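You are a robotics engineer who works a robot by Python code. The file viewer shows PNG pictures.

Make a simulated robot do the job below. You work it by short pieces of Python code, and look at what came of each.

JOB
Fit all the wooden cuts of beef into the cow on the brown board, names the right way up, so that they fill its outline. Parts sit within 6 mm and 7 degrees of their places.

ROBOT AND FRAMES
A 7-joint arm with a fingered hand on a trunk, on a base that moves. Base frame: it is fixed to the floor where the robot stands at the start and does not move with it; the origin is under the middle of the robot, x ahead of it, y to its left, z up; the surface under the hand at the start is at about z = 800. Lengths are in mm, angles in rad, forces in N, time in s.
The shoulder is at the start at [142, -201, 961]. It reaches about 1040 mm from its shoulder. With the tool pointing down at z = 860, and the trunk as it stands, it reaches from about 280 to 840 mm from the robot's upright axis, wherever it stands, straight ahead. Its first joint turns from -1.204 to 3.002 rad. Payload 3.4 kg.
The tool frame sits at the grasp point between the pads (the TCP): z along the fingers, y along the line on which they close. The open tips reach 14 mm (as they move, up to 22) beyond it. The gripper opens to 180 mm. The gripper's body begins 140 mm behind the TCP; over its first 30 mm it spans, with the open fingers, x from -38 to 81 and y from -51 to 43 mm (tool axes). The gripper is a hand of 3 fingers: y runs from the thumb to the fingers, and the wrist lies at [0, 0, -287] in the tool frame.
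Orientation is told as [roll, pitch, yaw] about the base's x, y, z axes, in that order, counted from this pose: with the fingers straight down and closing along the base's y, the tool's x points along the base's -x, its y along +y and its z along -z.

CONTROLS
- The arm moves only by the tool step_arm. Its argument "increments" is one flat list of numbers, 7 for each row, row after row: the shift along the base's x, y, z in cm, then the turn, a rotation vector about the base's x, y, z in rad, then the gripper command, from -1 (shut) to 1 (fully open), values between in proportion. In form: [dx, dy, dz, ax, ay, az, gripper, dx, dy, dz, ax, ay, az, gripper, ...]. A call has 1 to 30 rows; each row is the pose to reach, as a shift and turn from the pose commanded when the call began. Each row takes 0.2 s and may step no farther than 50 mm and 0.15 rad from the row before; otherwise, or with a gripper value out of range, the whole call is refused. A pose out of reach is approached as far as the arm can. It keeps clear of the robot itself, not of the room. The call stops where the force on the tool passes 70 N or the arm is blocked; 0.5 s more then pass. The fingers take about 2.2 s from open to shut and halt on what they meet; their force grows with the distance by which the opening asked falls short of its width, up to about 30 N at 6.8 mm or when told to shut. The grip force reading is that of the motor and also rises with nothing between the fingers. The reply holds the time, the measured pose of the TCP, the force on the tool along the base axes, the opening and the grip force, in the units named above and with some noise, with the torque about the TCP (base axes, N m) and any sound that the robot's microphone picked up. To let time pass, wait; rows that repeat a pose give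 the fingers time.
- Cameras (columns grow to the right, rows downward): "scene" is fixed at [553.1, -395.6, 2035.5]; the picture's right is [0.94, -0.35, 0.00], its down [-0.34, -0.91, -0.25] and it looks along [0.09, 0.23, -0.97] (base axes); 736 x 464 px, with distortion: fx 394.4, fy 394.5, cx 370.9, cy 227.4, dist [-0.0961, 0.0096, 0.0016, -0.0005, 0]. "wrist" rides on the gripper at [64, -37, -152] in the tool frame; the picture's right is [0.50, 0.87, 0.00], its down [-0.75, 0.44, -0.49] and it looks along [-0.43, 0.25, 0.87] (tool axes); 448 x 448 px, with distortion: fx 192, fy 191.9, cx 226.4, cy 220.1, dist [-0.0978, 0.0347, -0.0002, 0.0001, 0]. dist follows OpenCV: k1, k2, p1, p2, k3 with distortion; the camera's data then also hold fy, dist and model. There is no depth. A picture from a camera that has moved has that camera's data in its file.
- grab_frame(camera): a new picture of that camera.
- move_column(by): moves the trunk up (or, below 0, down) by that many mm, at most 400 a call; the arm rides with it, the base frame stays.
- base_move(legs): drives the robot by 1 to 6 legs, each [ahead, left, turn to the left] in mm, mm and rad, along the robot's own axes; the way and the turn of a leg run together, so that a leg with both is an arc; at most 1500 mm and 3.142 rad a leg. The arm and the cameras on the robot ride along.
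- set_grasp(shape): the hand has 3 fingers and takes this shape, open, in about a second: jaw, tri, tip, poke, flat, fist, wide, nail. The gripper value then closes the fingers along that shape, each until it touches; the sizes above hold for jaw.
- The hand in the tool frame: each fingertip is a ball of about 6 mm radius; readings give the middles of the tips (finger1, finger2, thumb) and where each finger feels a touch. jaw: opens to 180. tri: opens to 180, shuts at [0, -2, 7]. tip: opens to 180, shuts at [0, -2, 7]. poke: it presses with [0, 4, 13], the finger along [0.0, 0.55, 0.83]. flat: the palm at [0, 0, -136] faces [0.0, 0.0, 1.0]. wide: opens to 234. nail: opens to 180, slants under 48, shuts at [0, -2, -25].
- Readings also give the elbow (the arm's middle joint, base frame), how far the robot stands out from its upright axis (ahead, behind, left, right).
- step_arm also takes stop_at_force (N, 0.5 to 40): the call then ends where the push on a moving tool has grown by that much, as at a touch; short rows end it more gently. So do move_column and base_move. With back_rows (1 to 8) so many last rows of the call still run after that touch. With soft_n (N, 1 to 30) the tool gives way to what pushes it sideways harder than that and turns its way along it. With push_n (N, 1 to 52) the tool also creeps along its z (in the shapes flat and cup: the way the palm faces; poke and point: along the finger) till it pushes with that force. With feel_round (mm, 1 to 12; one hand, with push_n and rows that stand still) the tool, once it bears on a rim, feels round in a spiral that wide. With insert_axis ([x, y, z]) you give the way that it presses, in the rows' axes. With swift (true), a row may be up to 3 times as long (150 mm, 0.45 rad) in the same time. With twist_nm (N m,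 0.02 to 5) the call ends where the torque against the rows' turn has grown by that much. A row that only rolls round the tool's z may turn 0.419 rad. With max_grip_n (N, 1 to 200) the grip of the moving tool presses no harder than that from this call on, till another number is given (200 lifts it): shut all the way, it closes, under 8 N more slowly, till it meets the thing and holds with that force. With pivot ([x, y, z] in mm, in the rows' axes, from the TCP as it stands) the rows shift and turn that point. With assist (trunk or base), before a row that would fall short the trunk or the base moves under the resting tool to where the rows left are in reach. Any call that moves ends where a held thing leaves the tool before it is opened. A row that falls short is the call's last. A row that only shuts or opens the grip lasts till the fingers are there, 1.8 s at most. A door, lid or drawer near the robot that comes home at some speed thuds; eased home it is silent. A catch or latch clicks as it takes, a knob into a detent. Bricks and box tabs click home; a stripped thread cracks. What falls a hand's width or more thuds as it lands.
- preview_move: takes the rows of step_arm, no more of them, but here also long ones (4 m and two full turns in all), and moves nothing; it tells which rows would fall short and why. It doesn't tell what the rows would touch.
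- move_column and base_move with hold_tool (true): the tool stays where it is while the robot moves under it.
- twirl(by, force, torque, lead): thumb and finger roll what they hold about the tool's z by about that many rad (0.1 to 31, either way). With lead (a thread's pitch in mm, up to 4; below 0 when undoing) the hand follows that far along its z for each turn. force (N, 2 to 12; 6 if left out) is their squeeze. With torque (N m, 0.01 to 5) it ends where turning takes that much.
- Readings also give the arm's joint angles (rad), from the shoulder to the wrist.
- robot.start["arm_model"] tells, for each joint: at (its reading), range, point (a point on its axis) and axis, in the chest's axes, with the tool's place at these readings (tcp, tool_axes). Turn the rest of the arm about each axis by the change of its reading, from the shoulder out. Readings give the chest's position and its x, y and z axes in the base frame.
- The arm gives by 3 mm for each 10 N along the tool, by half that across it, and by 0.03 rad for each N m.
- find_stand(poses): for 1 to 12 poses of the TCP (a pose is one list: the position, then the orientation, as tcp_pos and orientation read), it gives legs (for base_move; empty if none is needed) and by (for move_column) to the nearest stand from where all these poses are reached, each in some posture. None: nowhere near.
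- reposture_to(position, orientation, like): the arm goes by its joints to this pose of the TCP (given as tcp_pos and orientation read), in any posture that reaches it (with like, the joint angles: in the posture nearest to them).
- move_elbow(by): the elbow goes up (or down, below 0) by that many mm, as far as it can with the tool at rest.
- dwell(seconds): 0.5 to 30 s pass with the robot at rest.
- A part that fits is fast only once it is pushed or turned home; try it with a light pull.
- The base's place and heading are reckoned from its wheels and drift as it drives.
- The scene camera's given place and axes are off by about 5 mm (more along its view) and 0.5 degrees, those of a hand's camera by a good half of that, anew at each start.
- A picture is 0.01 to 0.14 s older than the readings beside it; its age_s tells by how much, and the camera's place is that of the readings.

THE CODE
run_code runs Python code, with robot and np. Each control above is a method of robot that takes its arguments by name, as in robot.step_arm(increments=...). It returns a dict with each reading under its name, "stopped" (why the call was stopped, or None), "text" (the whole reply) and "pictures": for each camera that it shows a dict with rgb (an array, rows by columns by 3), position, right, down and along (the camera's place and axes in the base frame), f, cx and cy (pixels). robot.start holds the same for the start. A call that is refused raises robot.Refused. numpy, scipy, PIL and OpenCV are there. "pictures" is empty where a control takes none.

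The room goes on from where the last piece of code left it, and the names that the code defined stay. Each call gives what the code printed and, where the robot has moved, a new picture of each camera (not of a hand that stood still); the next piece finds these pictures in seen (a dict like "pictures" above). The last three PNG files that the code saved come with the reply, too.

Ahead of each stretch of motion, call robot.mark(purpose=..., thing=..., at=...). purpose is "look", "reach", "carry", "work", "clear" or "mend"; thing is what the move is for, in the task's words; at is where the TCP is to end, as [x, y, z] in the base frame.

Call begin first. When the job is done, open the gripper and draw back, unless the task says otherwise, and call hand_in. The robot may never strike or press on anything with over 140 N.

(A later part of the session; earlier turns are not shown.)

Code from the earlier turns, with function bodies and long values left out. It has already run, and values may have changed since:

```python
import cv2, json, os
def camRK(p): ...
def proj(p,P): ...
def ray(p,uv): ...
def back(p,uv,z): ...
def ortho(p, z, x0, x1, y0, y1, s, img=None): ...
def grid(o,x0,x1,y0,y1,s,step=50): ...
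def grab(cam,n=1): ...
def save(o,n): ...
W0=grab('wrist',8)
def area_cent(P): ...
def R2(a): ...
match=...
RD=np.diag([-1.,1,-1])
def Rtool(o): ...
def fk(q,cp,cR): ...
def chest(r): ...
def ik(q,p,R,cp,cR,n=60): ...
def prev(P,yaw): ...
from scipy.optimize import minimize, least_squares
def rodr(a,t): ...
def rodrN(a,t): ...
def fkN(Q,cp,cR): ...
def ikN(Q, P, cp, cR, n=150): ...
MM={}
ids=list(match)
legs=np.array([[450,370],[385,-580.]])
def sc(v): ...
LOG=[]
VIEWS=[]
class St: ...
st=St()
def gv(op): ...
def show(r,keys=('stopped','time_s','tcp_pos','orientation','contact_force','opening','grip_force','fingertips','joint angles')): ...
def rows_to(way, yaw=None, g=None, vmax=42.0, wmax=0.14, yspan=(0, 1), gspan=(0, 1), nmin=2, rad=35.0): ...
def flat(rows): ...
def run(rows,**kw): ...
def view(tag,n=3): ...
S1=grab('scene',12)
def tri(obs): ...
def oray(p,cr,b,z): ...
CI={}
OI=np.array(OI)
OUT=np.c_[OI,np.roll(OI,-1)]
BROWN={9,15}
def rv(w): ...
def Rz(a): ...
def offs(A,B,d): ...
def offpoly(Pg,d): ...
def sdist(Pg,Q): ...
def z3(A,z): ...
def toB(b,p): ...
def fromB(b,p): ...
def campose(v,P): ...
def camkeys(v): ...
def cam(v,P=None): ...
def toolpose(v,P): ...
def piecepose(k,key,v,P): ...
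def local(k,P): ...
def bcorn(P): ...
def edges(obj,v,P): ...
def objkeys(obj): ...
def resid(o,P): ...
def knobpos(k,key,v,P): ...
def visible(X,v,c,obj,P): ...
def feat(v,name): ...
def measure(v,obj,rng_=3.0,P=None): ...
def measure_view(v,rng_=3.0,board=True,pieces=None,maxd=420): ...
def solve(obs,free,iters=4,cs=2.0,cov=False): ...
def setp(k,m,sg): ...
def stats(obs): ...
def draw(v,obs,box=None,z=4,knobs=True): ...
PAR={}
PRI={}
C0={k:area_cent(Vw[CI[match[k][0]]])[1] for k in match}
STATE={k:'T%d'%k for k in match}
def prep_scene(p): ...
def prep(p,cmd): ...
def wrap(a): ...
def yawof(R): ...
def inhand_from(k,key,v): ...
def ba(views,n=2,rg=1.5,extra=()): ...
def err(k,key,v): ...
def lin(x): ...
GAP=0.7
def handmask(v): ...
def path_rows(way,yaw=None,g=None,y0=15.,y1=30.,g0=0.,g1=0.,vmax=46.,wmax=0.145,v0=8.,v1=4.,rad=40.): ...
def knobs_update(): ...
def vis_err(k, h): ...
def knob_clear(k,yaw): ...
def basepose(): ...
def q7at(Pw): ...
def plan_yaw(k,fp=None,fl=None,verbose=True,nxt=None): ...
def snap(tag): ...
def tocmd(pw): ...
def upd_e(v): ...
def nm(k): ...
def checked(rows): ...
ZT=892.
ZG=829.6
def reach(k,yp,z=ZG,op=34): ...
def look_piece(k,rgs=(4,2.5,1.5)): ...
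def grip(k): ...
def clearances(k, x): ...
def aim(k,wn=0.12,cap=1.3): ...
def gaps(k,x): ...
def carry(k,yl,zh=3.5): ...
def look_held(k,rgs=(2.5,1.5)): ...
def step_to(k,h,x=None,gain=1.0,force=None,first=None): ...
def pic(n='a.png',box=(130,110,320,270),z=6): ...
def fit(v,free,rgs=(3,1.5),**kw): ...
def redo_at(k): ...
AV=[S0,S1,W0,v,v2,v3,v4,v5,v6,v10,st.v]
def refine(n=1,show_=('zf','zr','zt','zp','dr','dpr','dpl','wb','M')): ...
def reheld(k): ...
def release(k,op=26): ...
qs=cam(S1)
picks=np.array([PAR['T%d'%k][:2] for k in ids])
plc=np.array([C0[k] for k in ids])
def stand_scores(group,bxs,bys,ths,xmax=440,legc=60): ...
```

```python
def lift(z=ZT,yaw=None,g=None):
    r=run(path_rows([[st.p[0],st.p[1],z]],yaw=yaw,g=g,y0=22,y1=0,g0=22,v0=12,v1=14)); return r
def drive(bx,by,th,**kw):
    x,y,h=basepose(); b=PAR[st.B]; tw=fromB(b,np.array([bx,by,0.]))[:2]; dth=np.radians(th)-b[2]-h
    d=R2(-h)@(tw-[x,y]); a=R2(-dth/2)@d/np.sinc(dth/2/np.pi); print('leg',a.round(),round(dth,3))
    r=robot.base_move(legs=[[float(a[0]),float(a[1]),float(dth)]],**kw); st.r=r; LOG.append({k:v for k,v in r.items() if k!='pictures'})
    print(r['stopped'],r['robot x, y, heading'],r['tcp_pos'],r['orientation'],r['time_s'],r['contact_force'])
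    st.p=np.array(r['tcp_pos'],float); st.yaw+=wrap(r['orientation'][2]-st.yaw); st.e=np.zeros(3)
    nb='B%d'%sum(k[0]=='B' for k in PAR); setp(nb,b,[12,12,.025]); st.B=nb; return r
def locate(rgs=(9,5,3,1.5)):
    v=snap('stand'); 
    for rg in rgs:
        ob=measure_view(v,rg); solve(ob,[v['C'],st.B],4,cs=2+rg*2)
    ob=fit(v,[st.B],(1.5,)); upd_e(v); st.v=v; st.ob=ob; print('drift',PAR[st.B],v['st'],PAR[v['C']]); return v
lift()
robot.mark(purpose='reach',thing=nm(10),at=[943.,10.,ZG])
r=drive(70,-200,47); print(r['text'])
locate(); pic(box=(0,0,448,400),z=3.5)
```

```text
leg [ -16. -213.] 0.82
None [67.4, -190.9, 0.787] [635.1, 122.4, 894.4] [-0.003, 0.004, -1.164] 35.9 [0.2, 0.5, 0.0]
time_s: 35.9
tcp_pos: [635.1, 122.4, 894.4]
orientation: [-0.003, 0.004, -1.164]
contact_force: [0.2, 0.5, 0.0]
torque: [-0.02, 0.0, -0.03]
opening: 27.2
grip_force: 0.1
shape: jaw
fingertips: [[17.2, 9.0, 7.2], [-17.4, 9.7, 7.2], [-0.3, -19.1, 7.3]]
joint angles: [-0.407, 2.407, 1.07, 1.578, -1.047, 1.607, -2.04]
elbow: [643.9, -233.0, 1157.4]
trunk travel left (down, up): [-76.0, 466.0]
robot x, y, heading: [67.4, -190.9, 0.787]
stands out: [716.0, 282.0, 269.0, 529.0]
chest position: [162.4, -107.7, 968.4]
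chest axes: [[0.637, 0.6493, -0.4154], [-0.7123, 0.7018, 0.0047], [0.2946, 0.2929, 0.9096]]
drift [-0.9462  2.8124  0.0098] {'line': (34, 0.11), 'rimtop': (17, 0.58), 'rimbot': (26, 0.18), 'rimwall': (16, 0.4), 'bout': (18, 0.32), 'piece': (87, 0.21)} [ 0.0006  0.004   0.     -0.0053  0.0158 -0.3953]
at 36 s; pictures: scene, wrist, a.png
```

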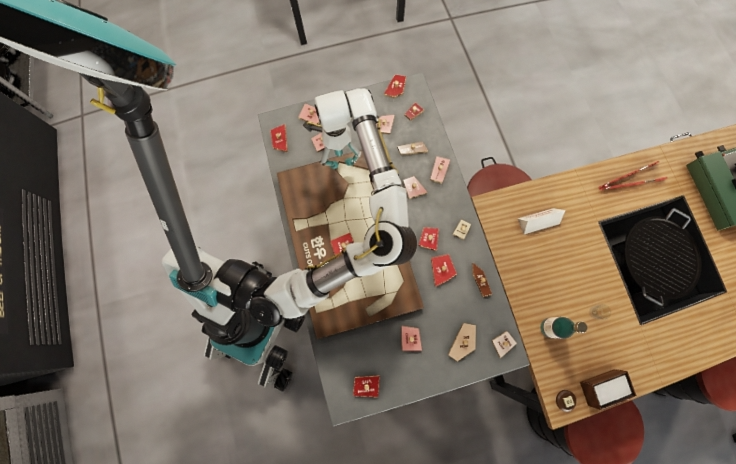

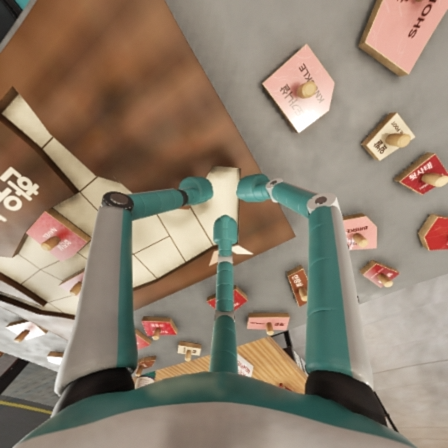

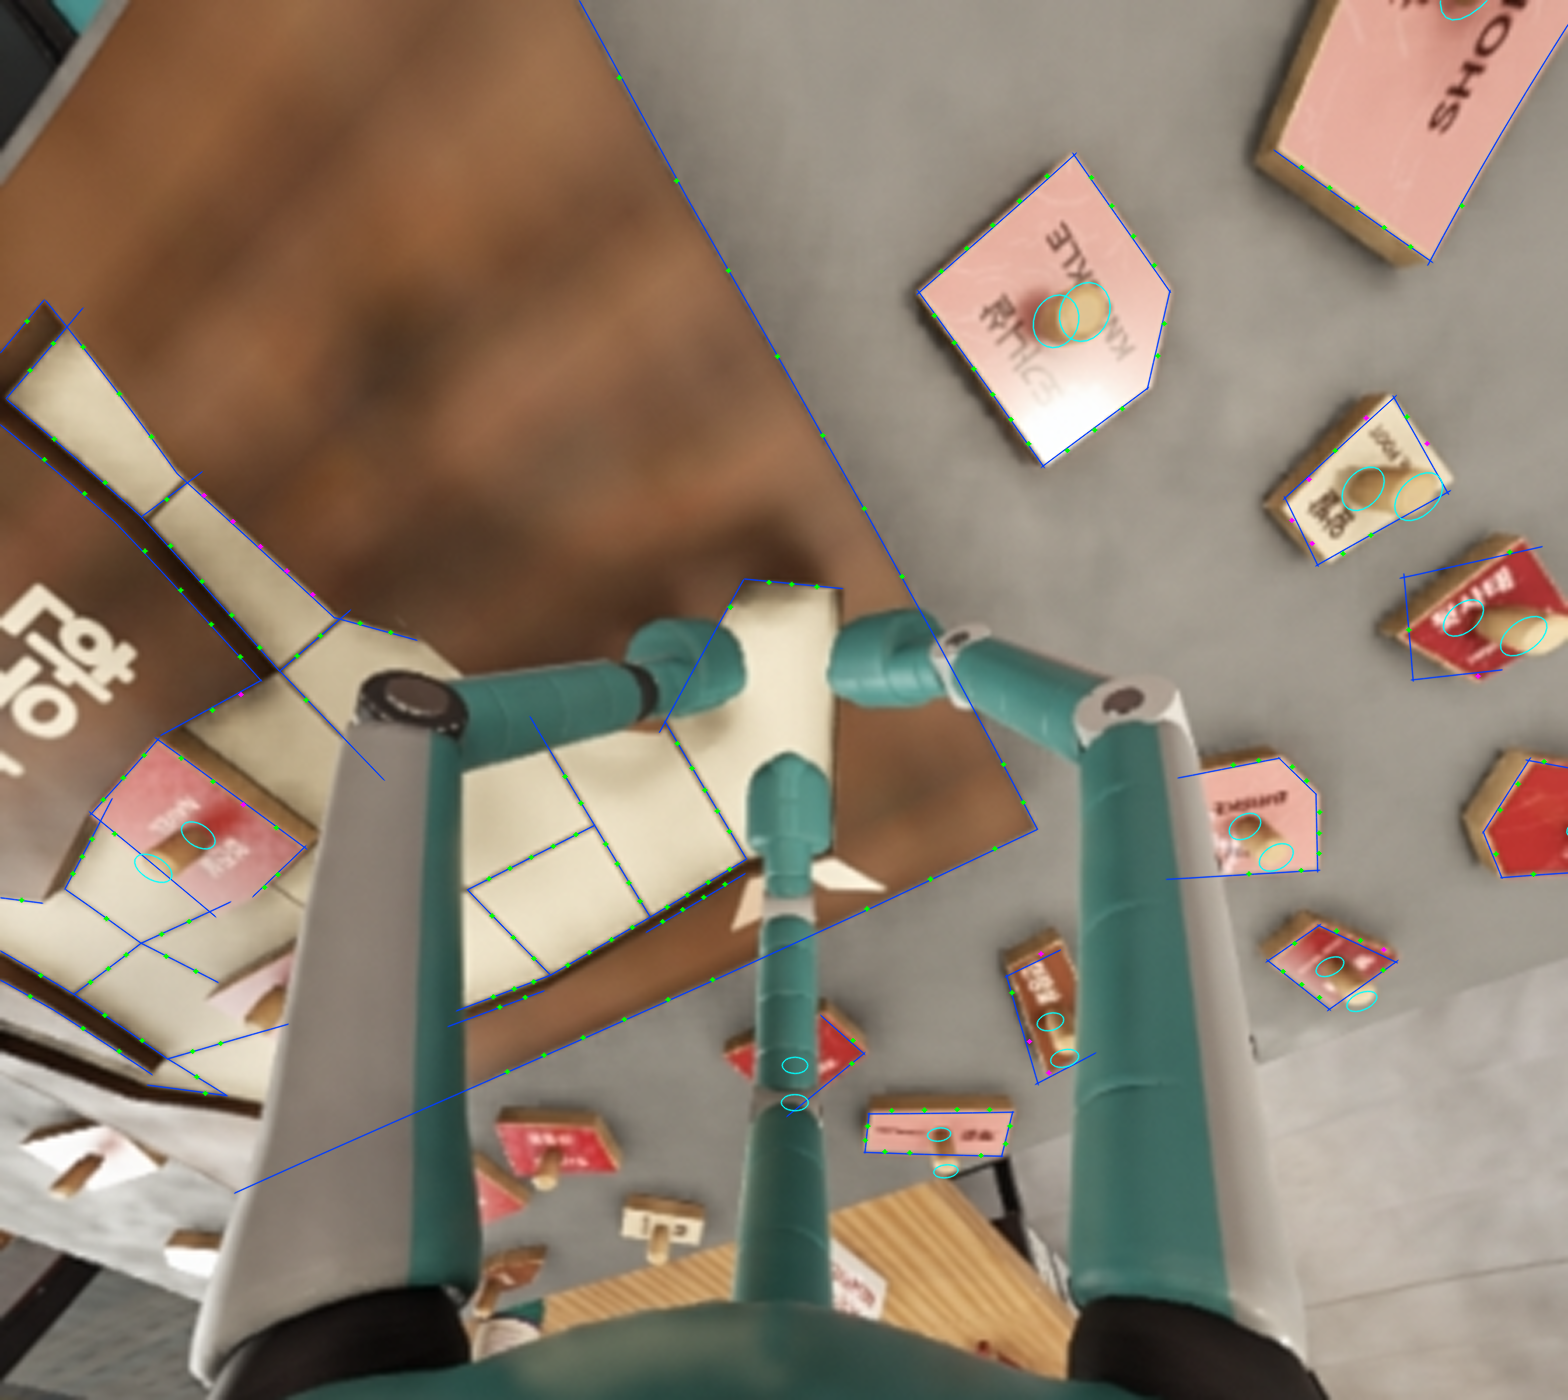

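```python
for k in match: print(k,(PAR['T%d'%k]-PRI['T%d'%k][0]).round(2),end=' ')
for k in (5,9): setp('T%d'%k,PRI['T%d'%k][0],[4,4,.06])
for k in match:
    if k not in(5,9): PRI['T%d'%k]=(PAR['T%d'%k].copy(),np.array([5,5,.06]))
for rg in (5,3,2):
    ob=measure_view(st.v,rg,board=False,pieces=[5,9,4])+measure_view(S1,1.5,board=False,pieces=[5,9,4]); solve(ob,['T5','T9','T4'],4,cs=4)
AV.append(st.v)
ob,sd=refine(3); upd_e(st.v); print(PAR['B1'],PAR[st.v['C']],PAR['T5'],PAR['T9'])
save(draw(st.v,ob,(0,0,448,400),3.5),'a.png'); save(draw(S1,ob,(250,60,540,430),4),'b.png')
```

```text
1 [-3.7   3.13 -0.  ] 2 [-4.75  1.2  -0.  ] 3 [-3.07  1.67 -0.01] 4 [-2.19  1.54 -0.08] 5 [-9.68 -2.57 -0.5 ] 6 [-5.37  2.33  0.  ] 7 [-3.14  3.86 -0.01] 8 [-1.95  1.38 -0.01] 9 [0. 0. 0.] 10 [-2.69  1.92 -0.01] 11 [-1.92  1.45 -0.01] 12 [-0.78  2.67  0.01] 13 [-1.49  2.47 -0.  ] 14 [ 0.67  2.69 -0.  ] 15 [0.55 2.19 0.02] 16 [ 2.35  0.46 -0.  ] 17 [1.93 5.17 0.  ] 18 [2.02 4.47 0.  ] 19 [ 1.86 -0.55 -0.01] 20 [ 3.42  2.07 -0.02] 21 [-0.13  0.66 -0.  ] {'line': (708, 0.04), 'rimtop': (213, 0.18), 'rimbot': (472, 0.19), 'bout': (384, 0.21), 'piece': (918, 0.12), 'rimwall': (314, 0.17)}
{'zf': [814.18], 'zr': [824.27], 'zt': [809.33], 'zp': [826.24], 'dr': [0.14], 'dpr': [1.19], 'dpl': [0.65], 'wb': [-0.04, -0.16], 'M': [0.0016, 0.0013, 0.0006, 2.1369, 1.2139, 0.0299]}
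[-1.3267  2.5955  0.0094] [ 0.0003  0.0027  0.     -0.0075  0.0146 -0.4503] [784.7675 344.59    -2.938 ] [881.4673 117.5709   1.5476]
at 36 s; pictures: a.png, b.png
```

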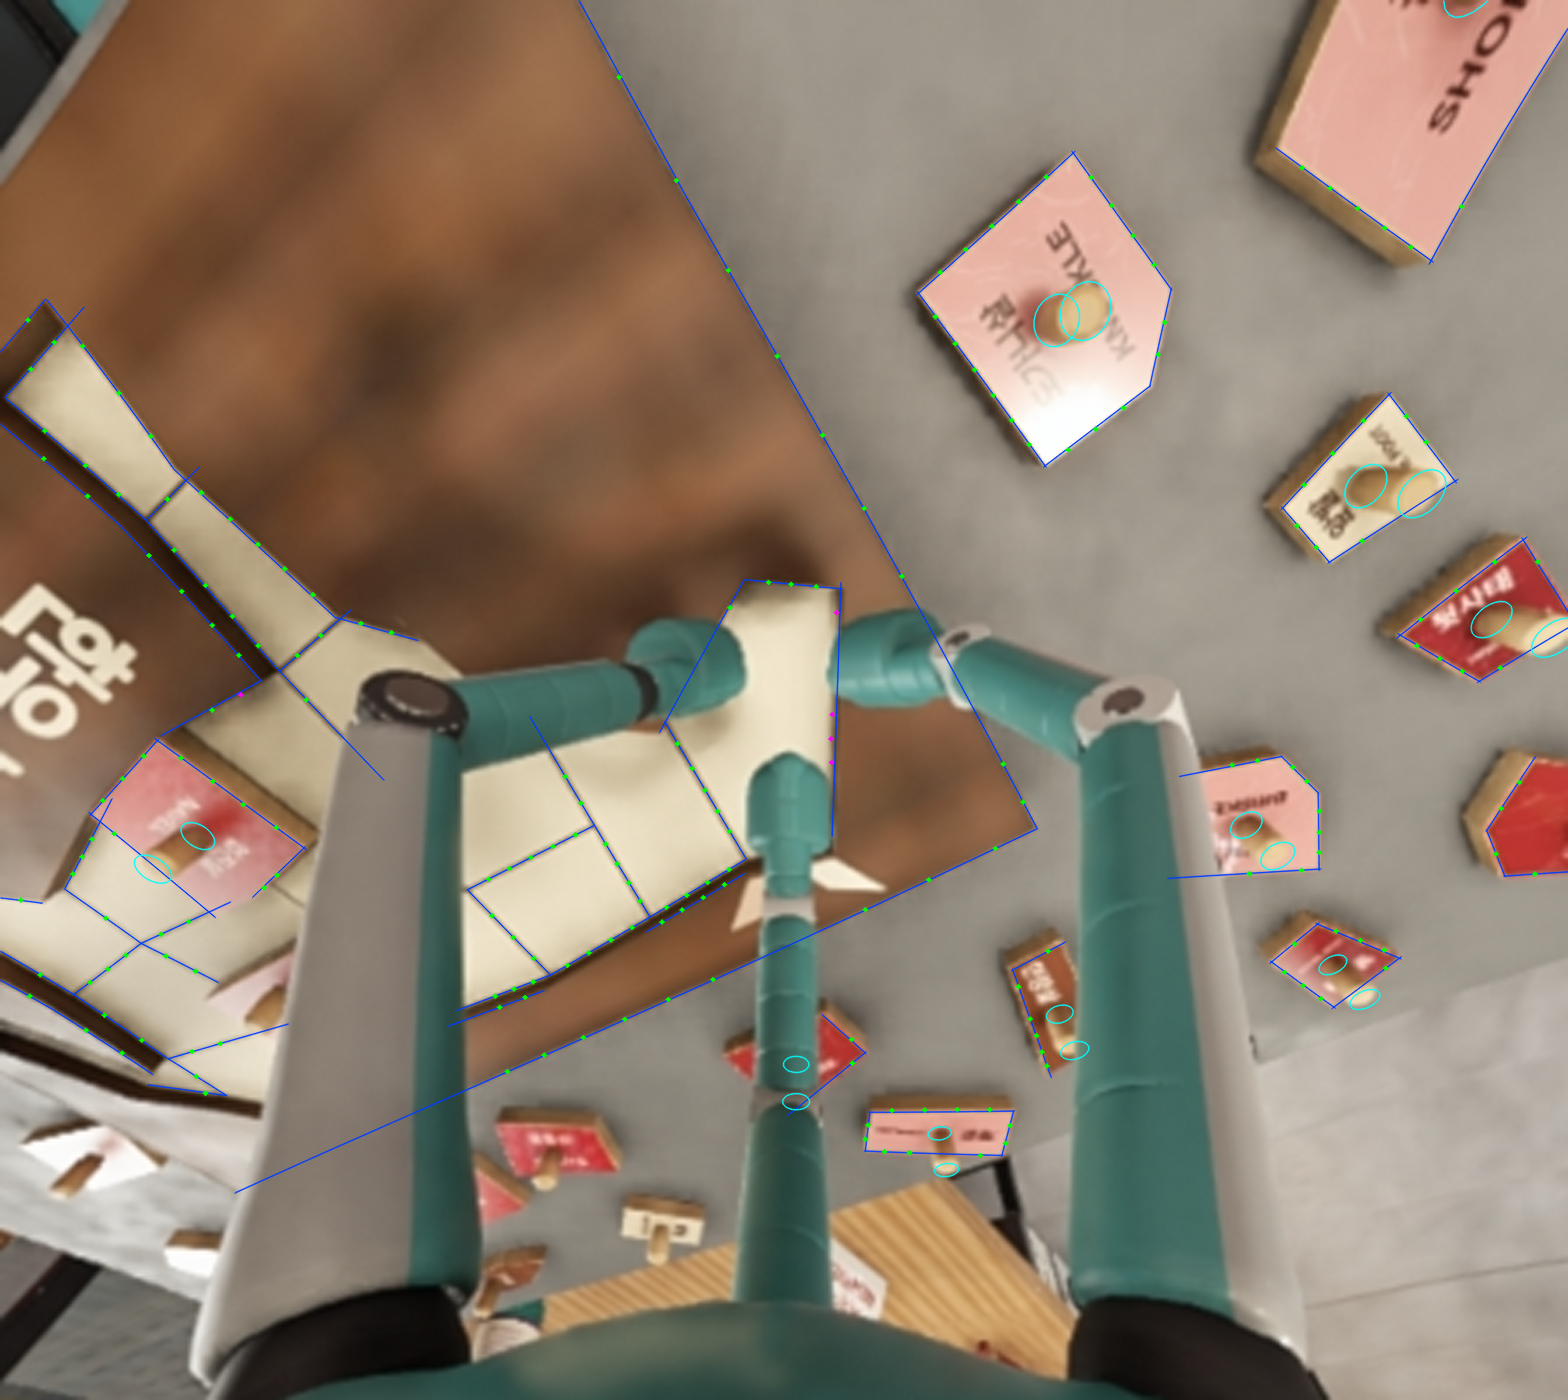

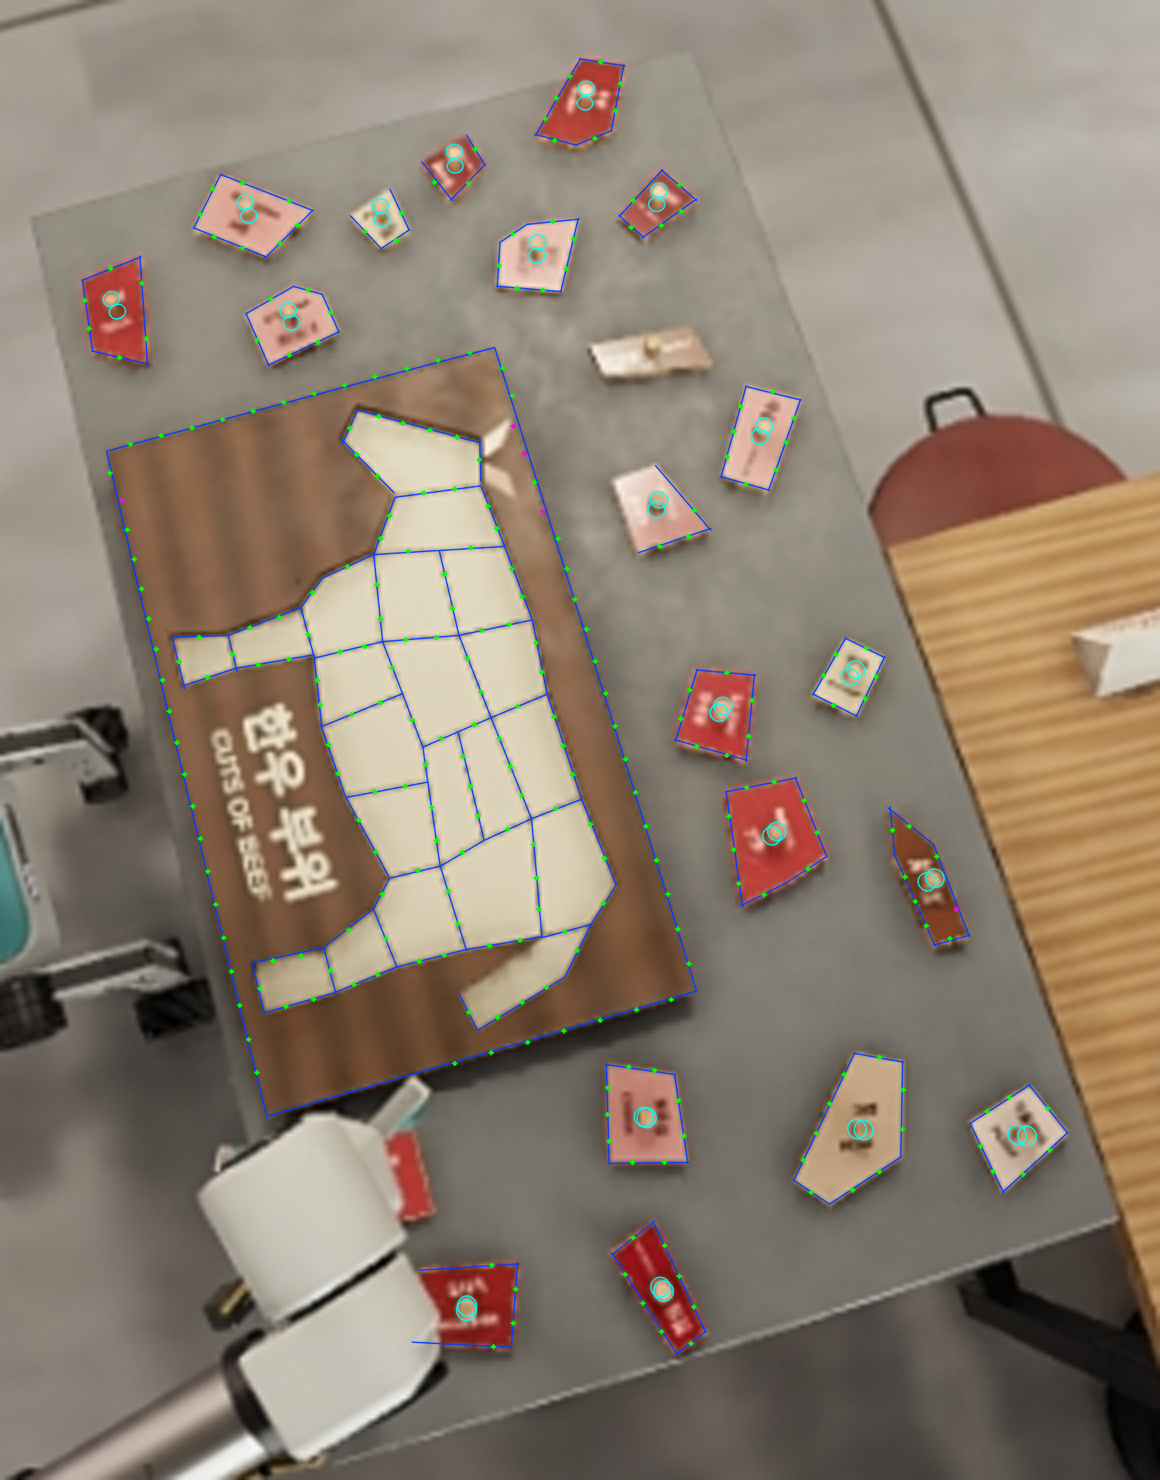

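```python
yp,yl=plan_yaw(10); reach(10,yp); pic()
```

```text
piece 10 striploin yaw now 5.12 pick 4.83 place 5.50 vis 0.32 clear 5.5 q7 -2.62 -2.68 margins [0.23 0.  ] [0.2 4.7]
 at 10 off [0.48 0.97] z 828.1 moved [0.9   0.517 0.001] n 18 e [ 0.4 -0.4 -2.1] {'piece': (56, 0.14)} F [-0.6, -0.1, 0.2]
at 39 s; pictures: scene, wrist, a.png
```

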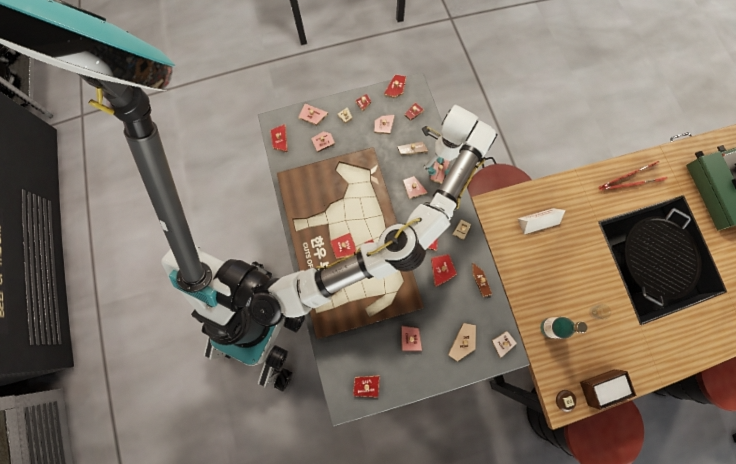

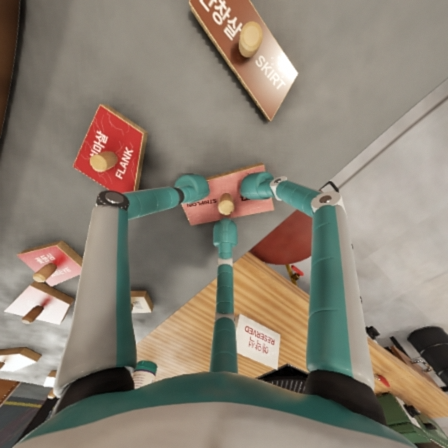

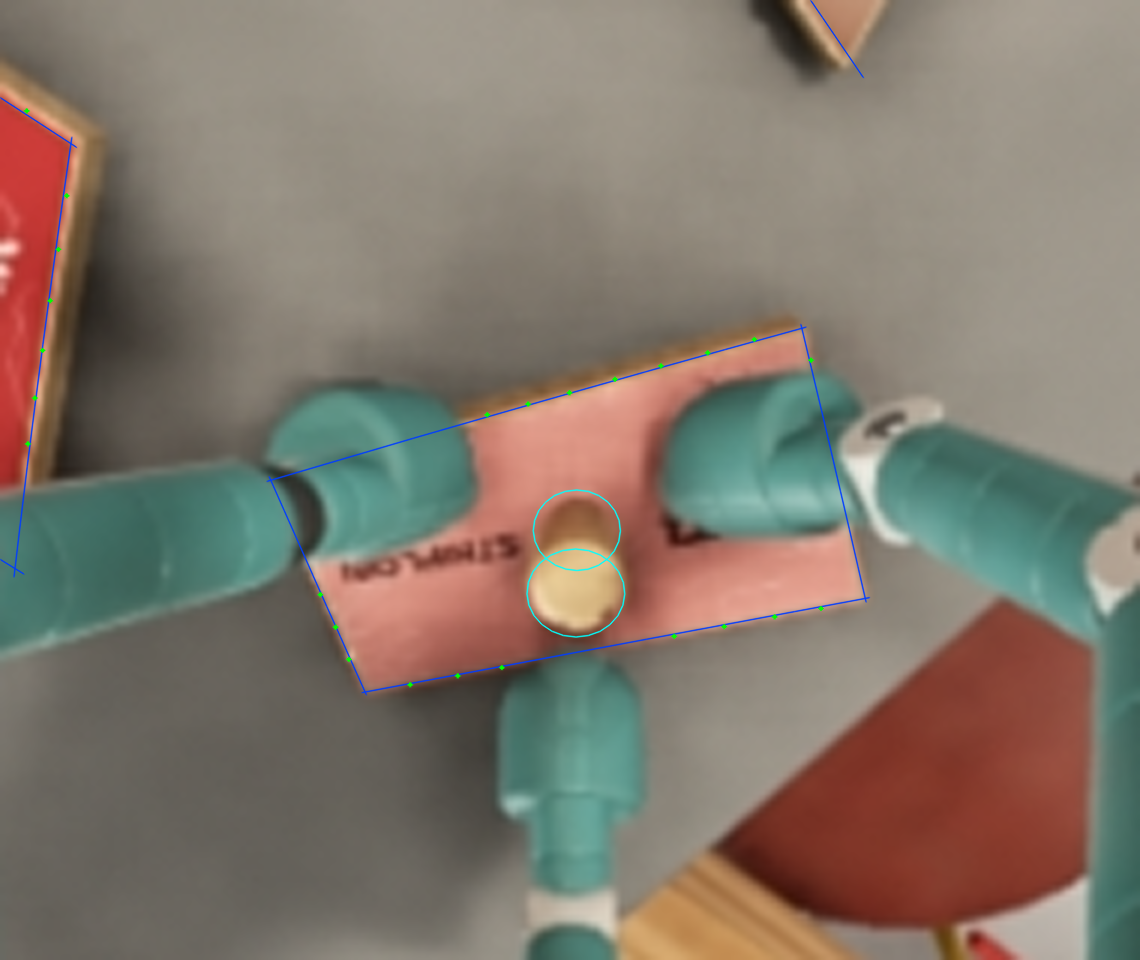

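```python
src=open('lib.py').read()
i0=src.index('def feat(v,name)'); i1=src.index('def measure_view')
m_src=src[i0:i1]
m_src=m_src.replace("'RG':lambda:im[...,0]-im[...,1]","'MG':lambda:im[...,0]+im[...,2]-2*im[...,1]")
m_src=m_src.replace("F=feat(v,'RG' if obj[1] in RED else 'BR' if obj[1] in BROWN else 'L')","F=feat(v,'MG' if obj[1] in RED|BROWN else 'L')")
m_src=m_src.replace("                else: g=-g; thr=9","                elif obj[0]=='piece' and obj[1] in RED|BROWN: g=-g; thr=5\n                elif obj[0]=='piece' and obj[2][0]=='H': g=np.maximum(-g,0.7*g); thr=7\n                else: g=-g; thr=9")
exec(m_src); RED={1,5,6,7,11,12,14,19,20,21,2,3,8,10,16}
AV.append(st.v)
ob,sd=refine(2); redo_at(10)
for k in match:
    rr=np.concatenate([o['r']*o['sig'] for o in ob if o['obj'][:2]==('piece',k) and o['v']['kind']=='wrist']+[np.zeros(0)])
    if len(rr): print(k,len(rr),round(np.median(rr),2),round(np.median(np.abs(rr))*1.48,2),end=' | ')
print(q7at([[*C0[10],846]]),st.r['joint angles'])
save(draw(st.v,st.ob,(40,0,330,270),5),'a.png')
```

```text
{'line': (716, 0.05), 'rimtop': (213, 0.2), 'rimbot': (482, 0.19), 'bout': (384, 0.2), 'piece': (995, 0.11), 'rimwall': (312, 0.15)}
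{'zf': [814.05], 'zr': [824.11], 'zt': [809.61], 'zp': [826.34], 'dr': [-0.02], 'dpr': [1.44], 'dpl': [0.67], 'wb': [-0.07, -0.09], 'M': [0.0008, 0.0015, 0.0006, 2.1673, 1.334, 0.1576]}
[0.6464 0.8809 1.7499] {'piece': (70, 0.11)} [[939.8414   7.3935 829.1041]
 [937.9      6.5    827.6   ]
 [938.2645   8.0348 830.1661]] [ 0.0006  0.0012 -0.      0.0447 -0.2152 -1.0222]
2 6 0.03 0.07 | 3 14 0.08 0.16 | 4 8 -0.01 0.05 | 5 8 -0.14 0.21 | 6 4 -0.13 0.2 | 7 8 -0.02 0.09 | 8 9 -0.01 0.09 | 9 21 -0.03 0.05 | 10 32 0.12 0.19 | 11 22 -0.07 0.11 | 12 41 -0.06 0.14 | 13 13 0.12 0.18 | 14 18 0.05 0.11 | 15 16 -0.11 0.16 | 16 85 0.11 0.16 | 17 39 -0.02 0.07 | 19 200 -0.0 0.09 | 20 93 -0.04 0.1 | 21 90 -0.02 0.12 | (array([2.8152]), array([0.]), array([4.5518])) [-0.625, 2.323, 0.906, 0.799, -1.143, 1.628, -2.587]
at 39 s; pictures: a.png
```

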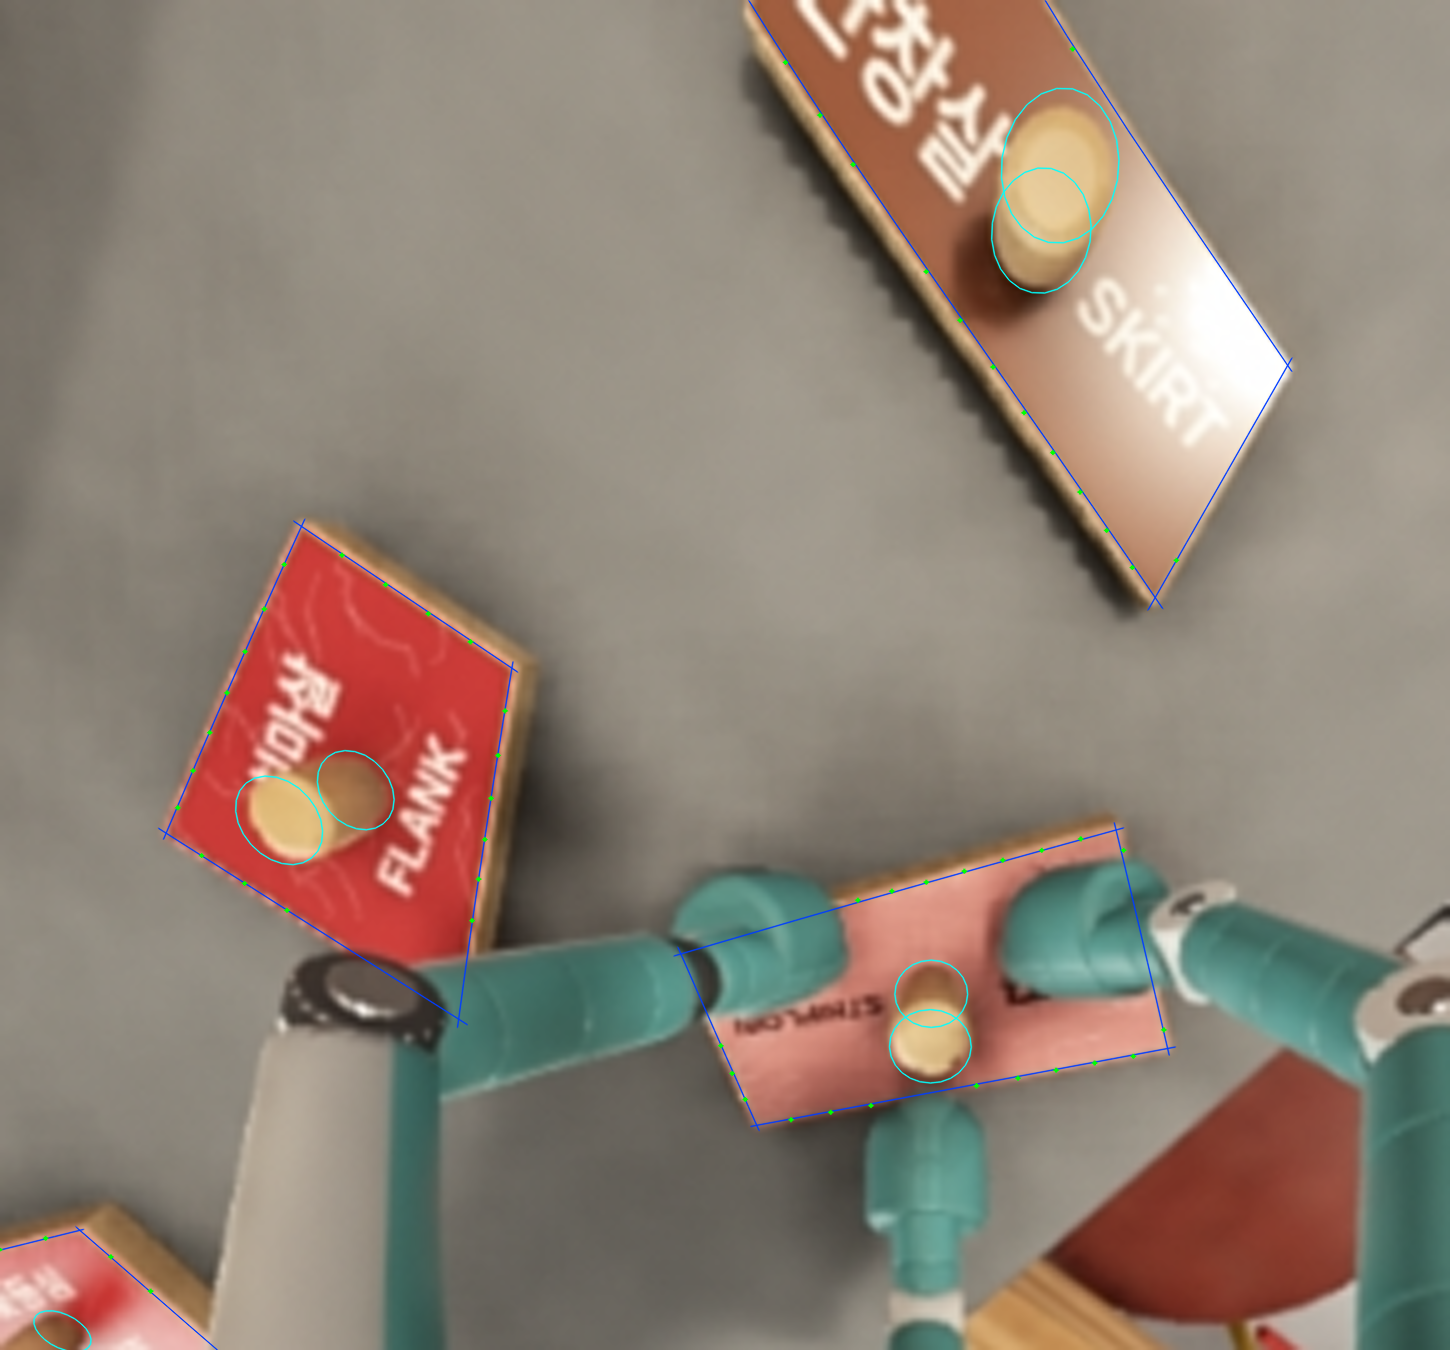

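```python
PINK={2,3,8,10,16}
def dkey(k): return 'dpp' if k in PINK else 'dpr' if k in RED|BROWN else 'dpl'
i0=src.index('def edges('); i1=src.index('def resid(')
exec(src[i0:i1].replace("'dpr' if k in RED|BROWN else 'dpl'","dkey(k)").replace("'dpr' if obj[1] in RED|BROWN else 'dpl'","dkey(obj[1])"))
setp('dpp',1.2,1.0)
def refine(n=1,show_=('zf','zr','zt','zp','dr','dpr','dpp','dpl','wb','M')):
    ob,sd=ba(AV,n,1.5,extra=['dpp']); knobs_update(); print({k:PAR[k].round(4 if k=='M' else 2).tolist() for k in show_}); return ob,sd
def q7at(Pw):
    cp_,cR_=chest(st.r); Pw=np.array([fromB(PAR[st.B],np.array(p,float)) for p in Pw])
    Q,e,mar,el,RR=ikN(np.tile(np.array([-0.14,2.25,0.3,1.29,-0.92,1.41,1.5]),(len(Pw),1)),Pw,cp_,cR_,100)
    f=np.array([Q[i,6]+yawof(RR[i]@RD.T) for i in range(len(Pw))]); hd=basepose()[2]
    return hd+2.0+wrap(f-hd-2.0),mar.min(1),e
print(q7at([[*C0[10],846],[*PAR['T10'][:2],830]]))
ob,sd=refine(1); redo_at(10)
grip(10); AV.append(st.v); pic('b.png')
carry(10,yl); show(st.r); pic(box=(60,40,390,320),z=5)
```

```text
(array([2.6192, 2.2124]), array([0.4802, 0.2321]), array([0.0271, 0.1649]))
{'line': (716, 0.05), 'rimtop': (212, 0.2), 'rimbot': (479, 0.18), 'bout': (384, 0.2), 'piece': (995, 0.1), 'rimwall': (312, 0.17)}
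{'zf': [813.84], 'zr': [823.92], 'zt': [809.35], 'zp': [826.21], 'dr': [0.01], 'dpr': [1.43], 'dpp': [1.09], 'dpl': [0.64], 'wb': [-0.0, -0.1], 'M': [0.001, 0.0013, 0.0007, 2.1452, 1.217, 0.3768]}
[0.8876 0.7968 1.4086] {'piece': (68, 0.12)} [[939.8414   7.3935 829.1041]
 [937.9      6.5    827.6   ]
 [938.2645   8.0348 830.1661]] [ 0.0009 -0.0006 -0.0003 -0.1892 -0.1098 -0.7347]
 grip 10 op 12.6 15.3 knob [0.59 0.95] H [  1.94    1.35    0.801 -20.007  -0.005  -0.005] turned 0.019 n 16 F [0.0, -0.7, 0.1]
 held 10 x [-0.047  1.433  0.02 ] aim [-0.274  1.01   0.001] h 16.27 tilt [-0.018  0.013] gaps {'rim': 0.01, 21: 0.41} dH [ 0.02   0.172  0.023  0.047 -0.014 -0.005] n 15 e [-0.  -0.5 -0.8] F [-0.4, 0.0, -0.5]
{'stopped': None, 'time_s': 45.1, 'tcp_pos': [667.4, -180.7, 861.5], 'orientation': [-0.004, 0.008, -0.815], 'contact_force': [-0.4, 0.0, -0.5], 'opening': 11.7, 'grip_force': 15.1, 'fingertips': [[9.6, 5.8, 6.9], [-8.3, 6.4, 6.1], [0.5, -9.1, 5.6]], 'joint angles': [0.846, 1.602, 0.063, 1.991, -1.321, 2.011, -2.634]}
at 45 s; pictures: scene, wrist, b.png, a.png
```

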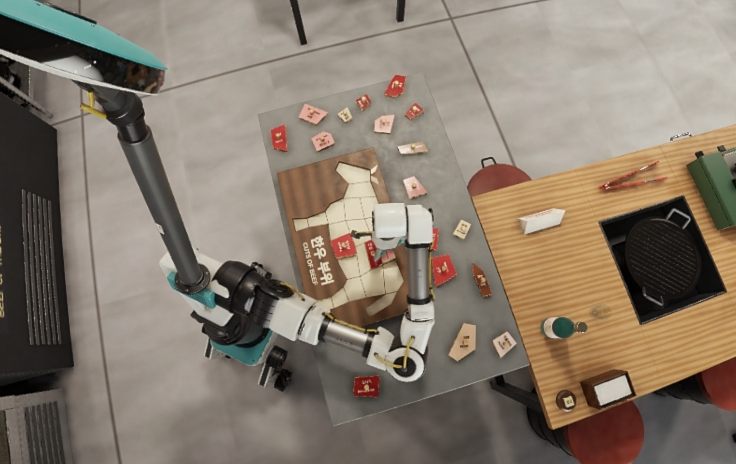

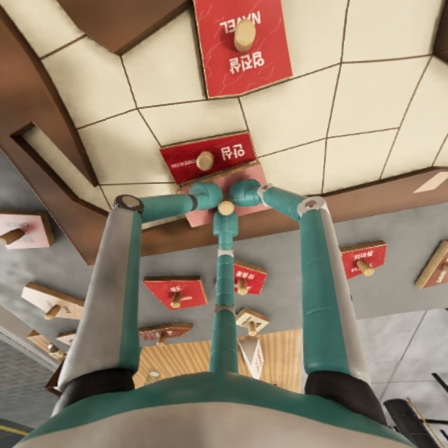

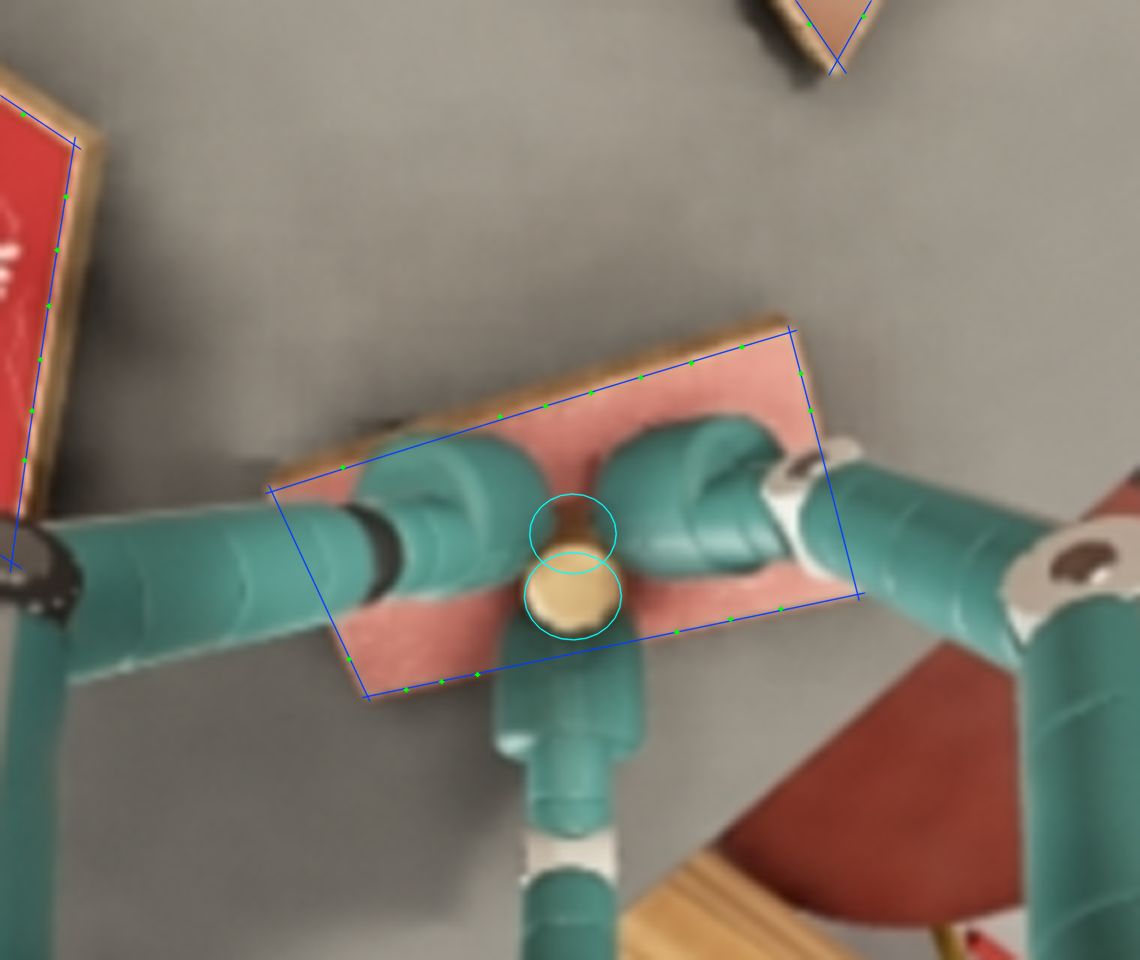

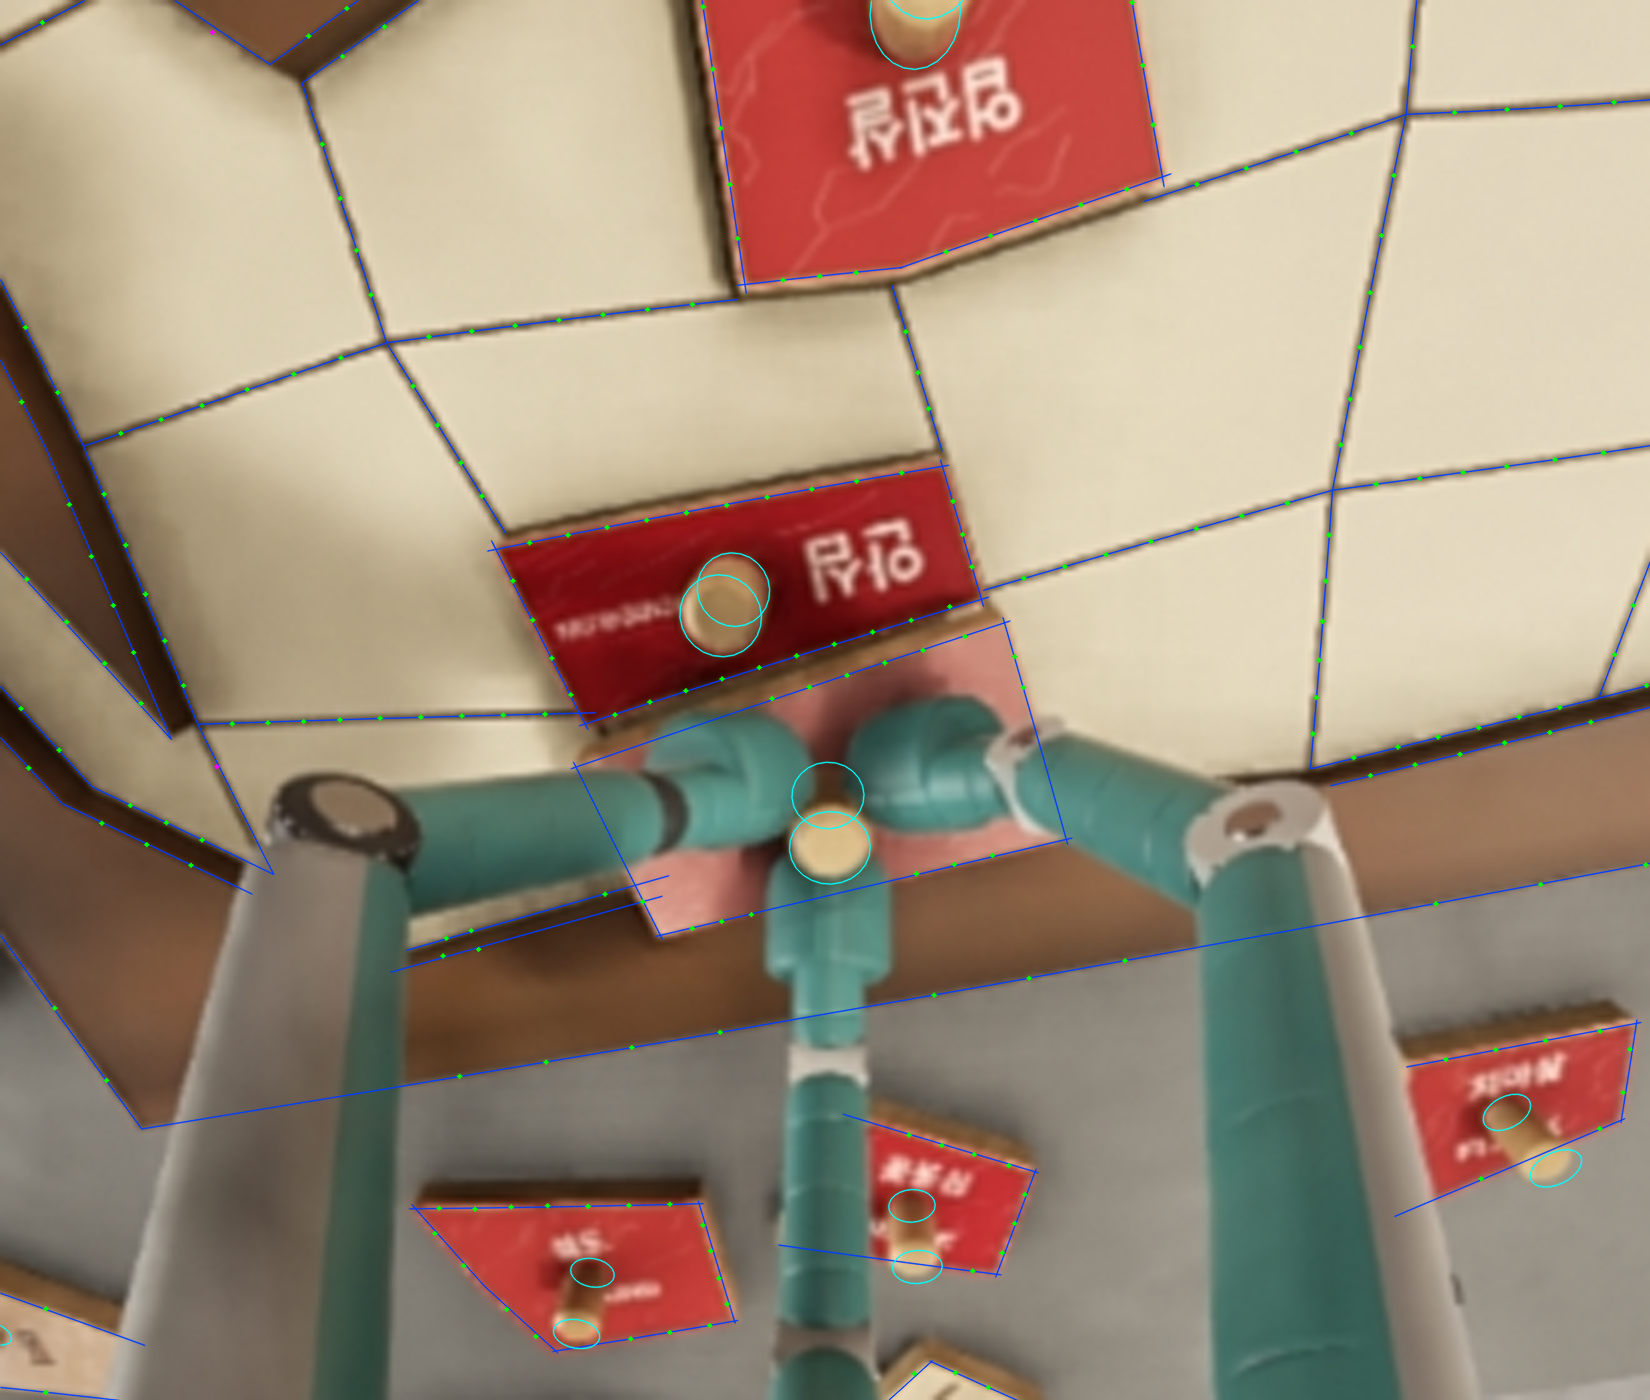

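```python
def clearances(k,x):
    W=PAR['V'].reshape(-1,2); L=offpoly(local(k,PAR),-GAP); Pg=L@R2(x[2]).T+x[:2]; out={}; ci=CI[match[k][0]]
    rim=offpoly(W[OI],max(PAR['dr'][0],0.1)); oi=set(OI.tolist())
    for j,key in [('rim',None)]+list(STATE.items()):
        if j=='rim': sh=[n for n,i in enumerate(ci) if i in oi]; f=lambda Q:-sdist(rim,Q)
        else:
            if j==k or key[0]!='P': continue
            sh=[n for n,i in enumerate(ci) if i in CI[match[j][0]]]; y=PAR[key]; Qp=offpoly(local(j,PAR),-GAP)@R2(y[2]).T+y[:2]; f=lambda Q:sdist(Qp,Q)
        if not sh: continue
        pts=[Pg[n] for n in sh] if len(sh)==1 else []
        for n in sh:
            m=(n+1)%len(ci)
            if m in sh and (j!='rim' or ((OUT[:,0]==ci[n])&(OUT[:,1]==ci[m])).any()):
                t=(Pg[m]-Pg[n]); t/=np.linalg.norm(t); pts+=[Pg[n]+1.5*t,Pg[m]-1.5*t]
        if pts: out[j]=f(np.array(pts))
    return out
def aim(k,wn=0.35):
    def f(x):
        g=np.concatenate(list(clearances(k,np.r_[C0[k]+x[:2],x[2]/40]).values())+[np.array([9.])])
        return np.exp(-np.minimum(g,4)/0.45).sum()+wn*(x@x)
    x=minimize(f,np.zeros(3),method='Nelder-Mead',options=dict(xatol=.02,fatol=1e-4,initial_simplex=np.r_[np.zeros((1,3)),np.eye(3)*.5])).x
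    return np.array([x[0],x[1],x[2]/40])
AV.append(st.v); ob,sd=refine(1); TH=PAR['zp'][0]-PAR['zf'][0]; reheld(10); st.aim=aim(10); print(st.aim,gaps(10,st.aim),st.r['elbow'],PAR['P21']-np.r_[C0[21],0])
step_to(10,TH+0.8); show(st.r)
```

```text
{'line': (802, 0.05), 'rimtop': (219, 0.2), 'rimbot': (519, 0.18), 'bout': (402, 0.2), 'piece': (1194, 0.11), 'rimwall': (349, 0.16)}
{'zf': [813.69], 'zr': [823.76], 'zt': [809.2], 'zp': [826.04], 'dr': [-0.03], 'dpr': [1.47], 'dpp': [1.13], 'dpl': [0.69], 'wb': [-0.02, -0.11], 'M': [0.0013, 0.0011, 0.0008, 2.0938, 1.0736, 0.5416]}
[-0.1263  1.4952  0.0201] 16.422656331568987 {'rim': 0.19, 21: 0.39}
[-0.173   0.0444  0.0002] {'rim': 0.97, 21: 1.11} [595.1, -494.1, 995.3] [ 0.111 -0.162 -0.   ]
 held 10 x [ 1.676  1.211 -0.014] aim [-0.173  0.044  0.   ] h 11.34 tilt [-0.022  0.01 ] gaps {'rim': -1.41, 21: 2.43} dH [ 0.029  0.109  0.007  0.028 -0.015 -0.003] n 16 e [ 2.3  0.8 -2.6] F [-0.3, -0.2, -0.3]
{'stopped': None, 'time_s': 46.4, 'tcp_pos': [667.7, -181.4, 860.5], 'orientation': [0.0, 0.004, -0.832], 'contact_force': [-0.3, -0.2, -0.3], 'opening': 11.8, 'grip_force': 15.3, 'fingertips': [[9.6, 5.8, 6.9], [-8.3, 6.4, 6.1], [0.5, -9.1, 5.6]], 'joint angles': [1.005, 1.641, -0.122, 2.0, -1.311, 1.97, -2.63]}
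at 46 s; pictures: scene, wrist
```

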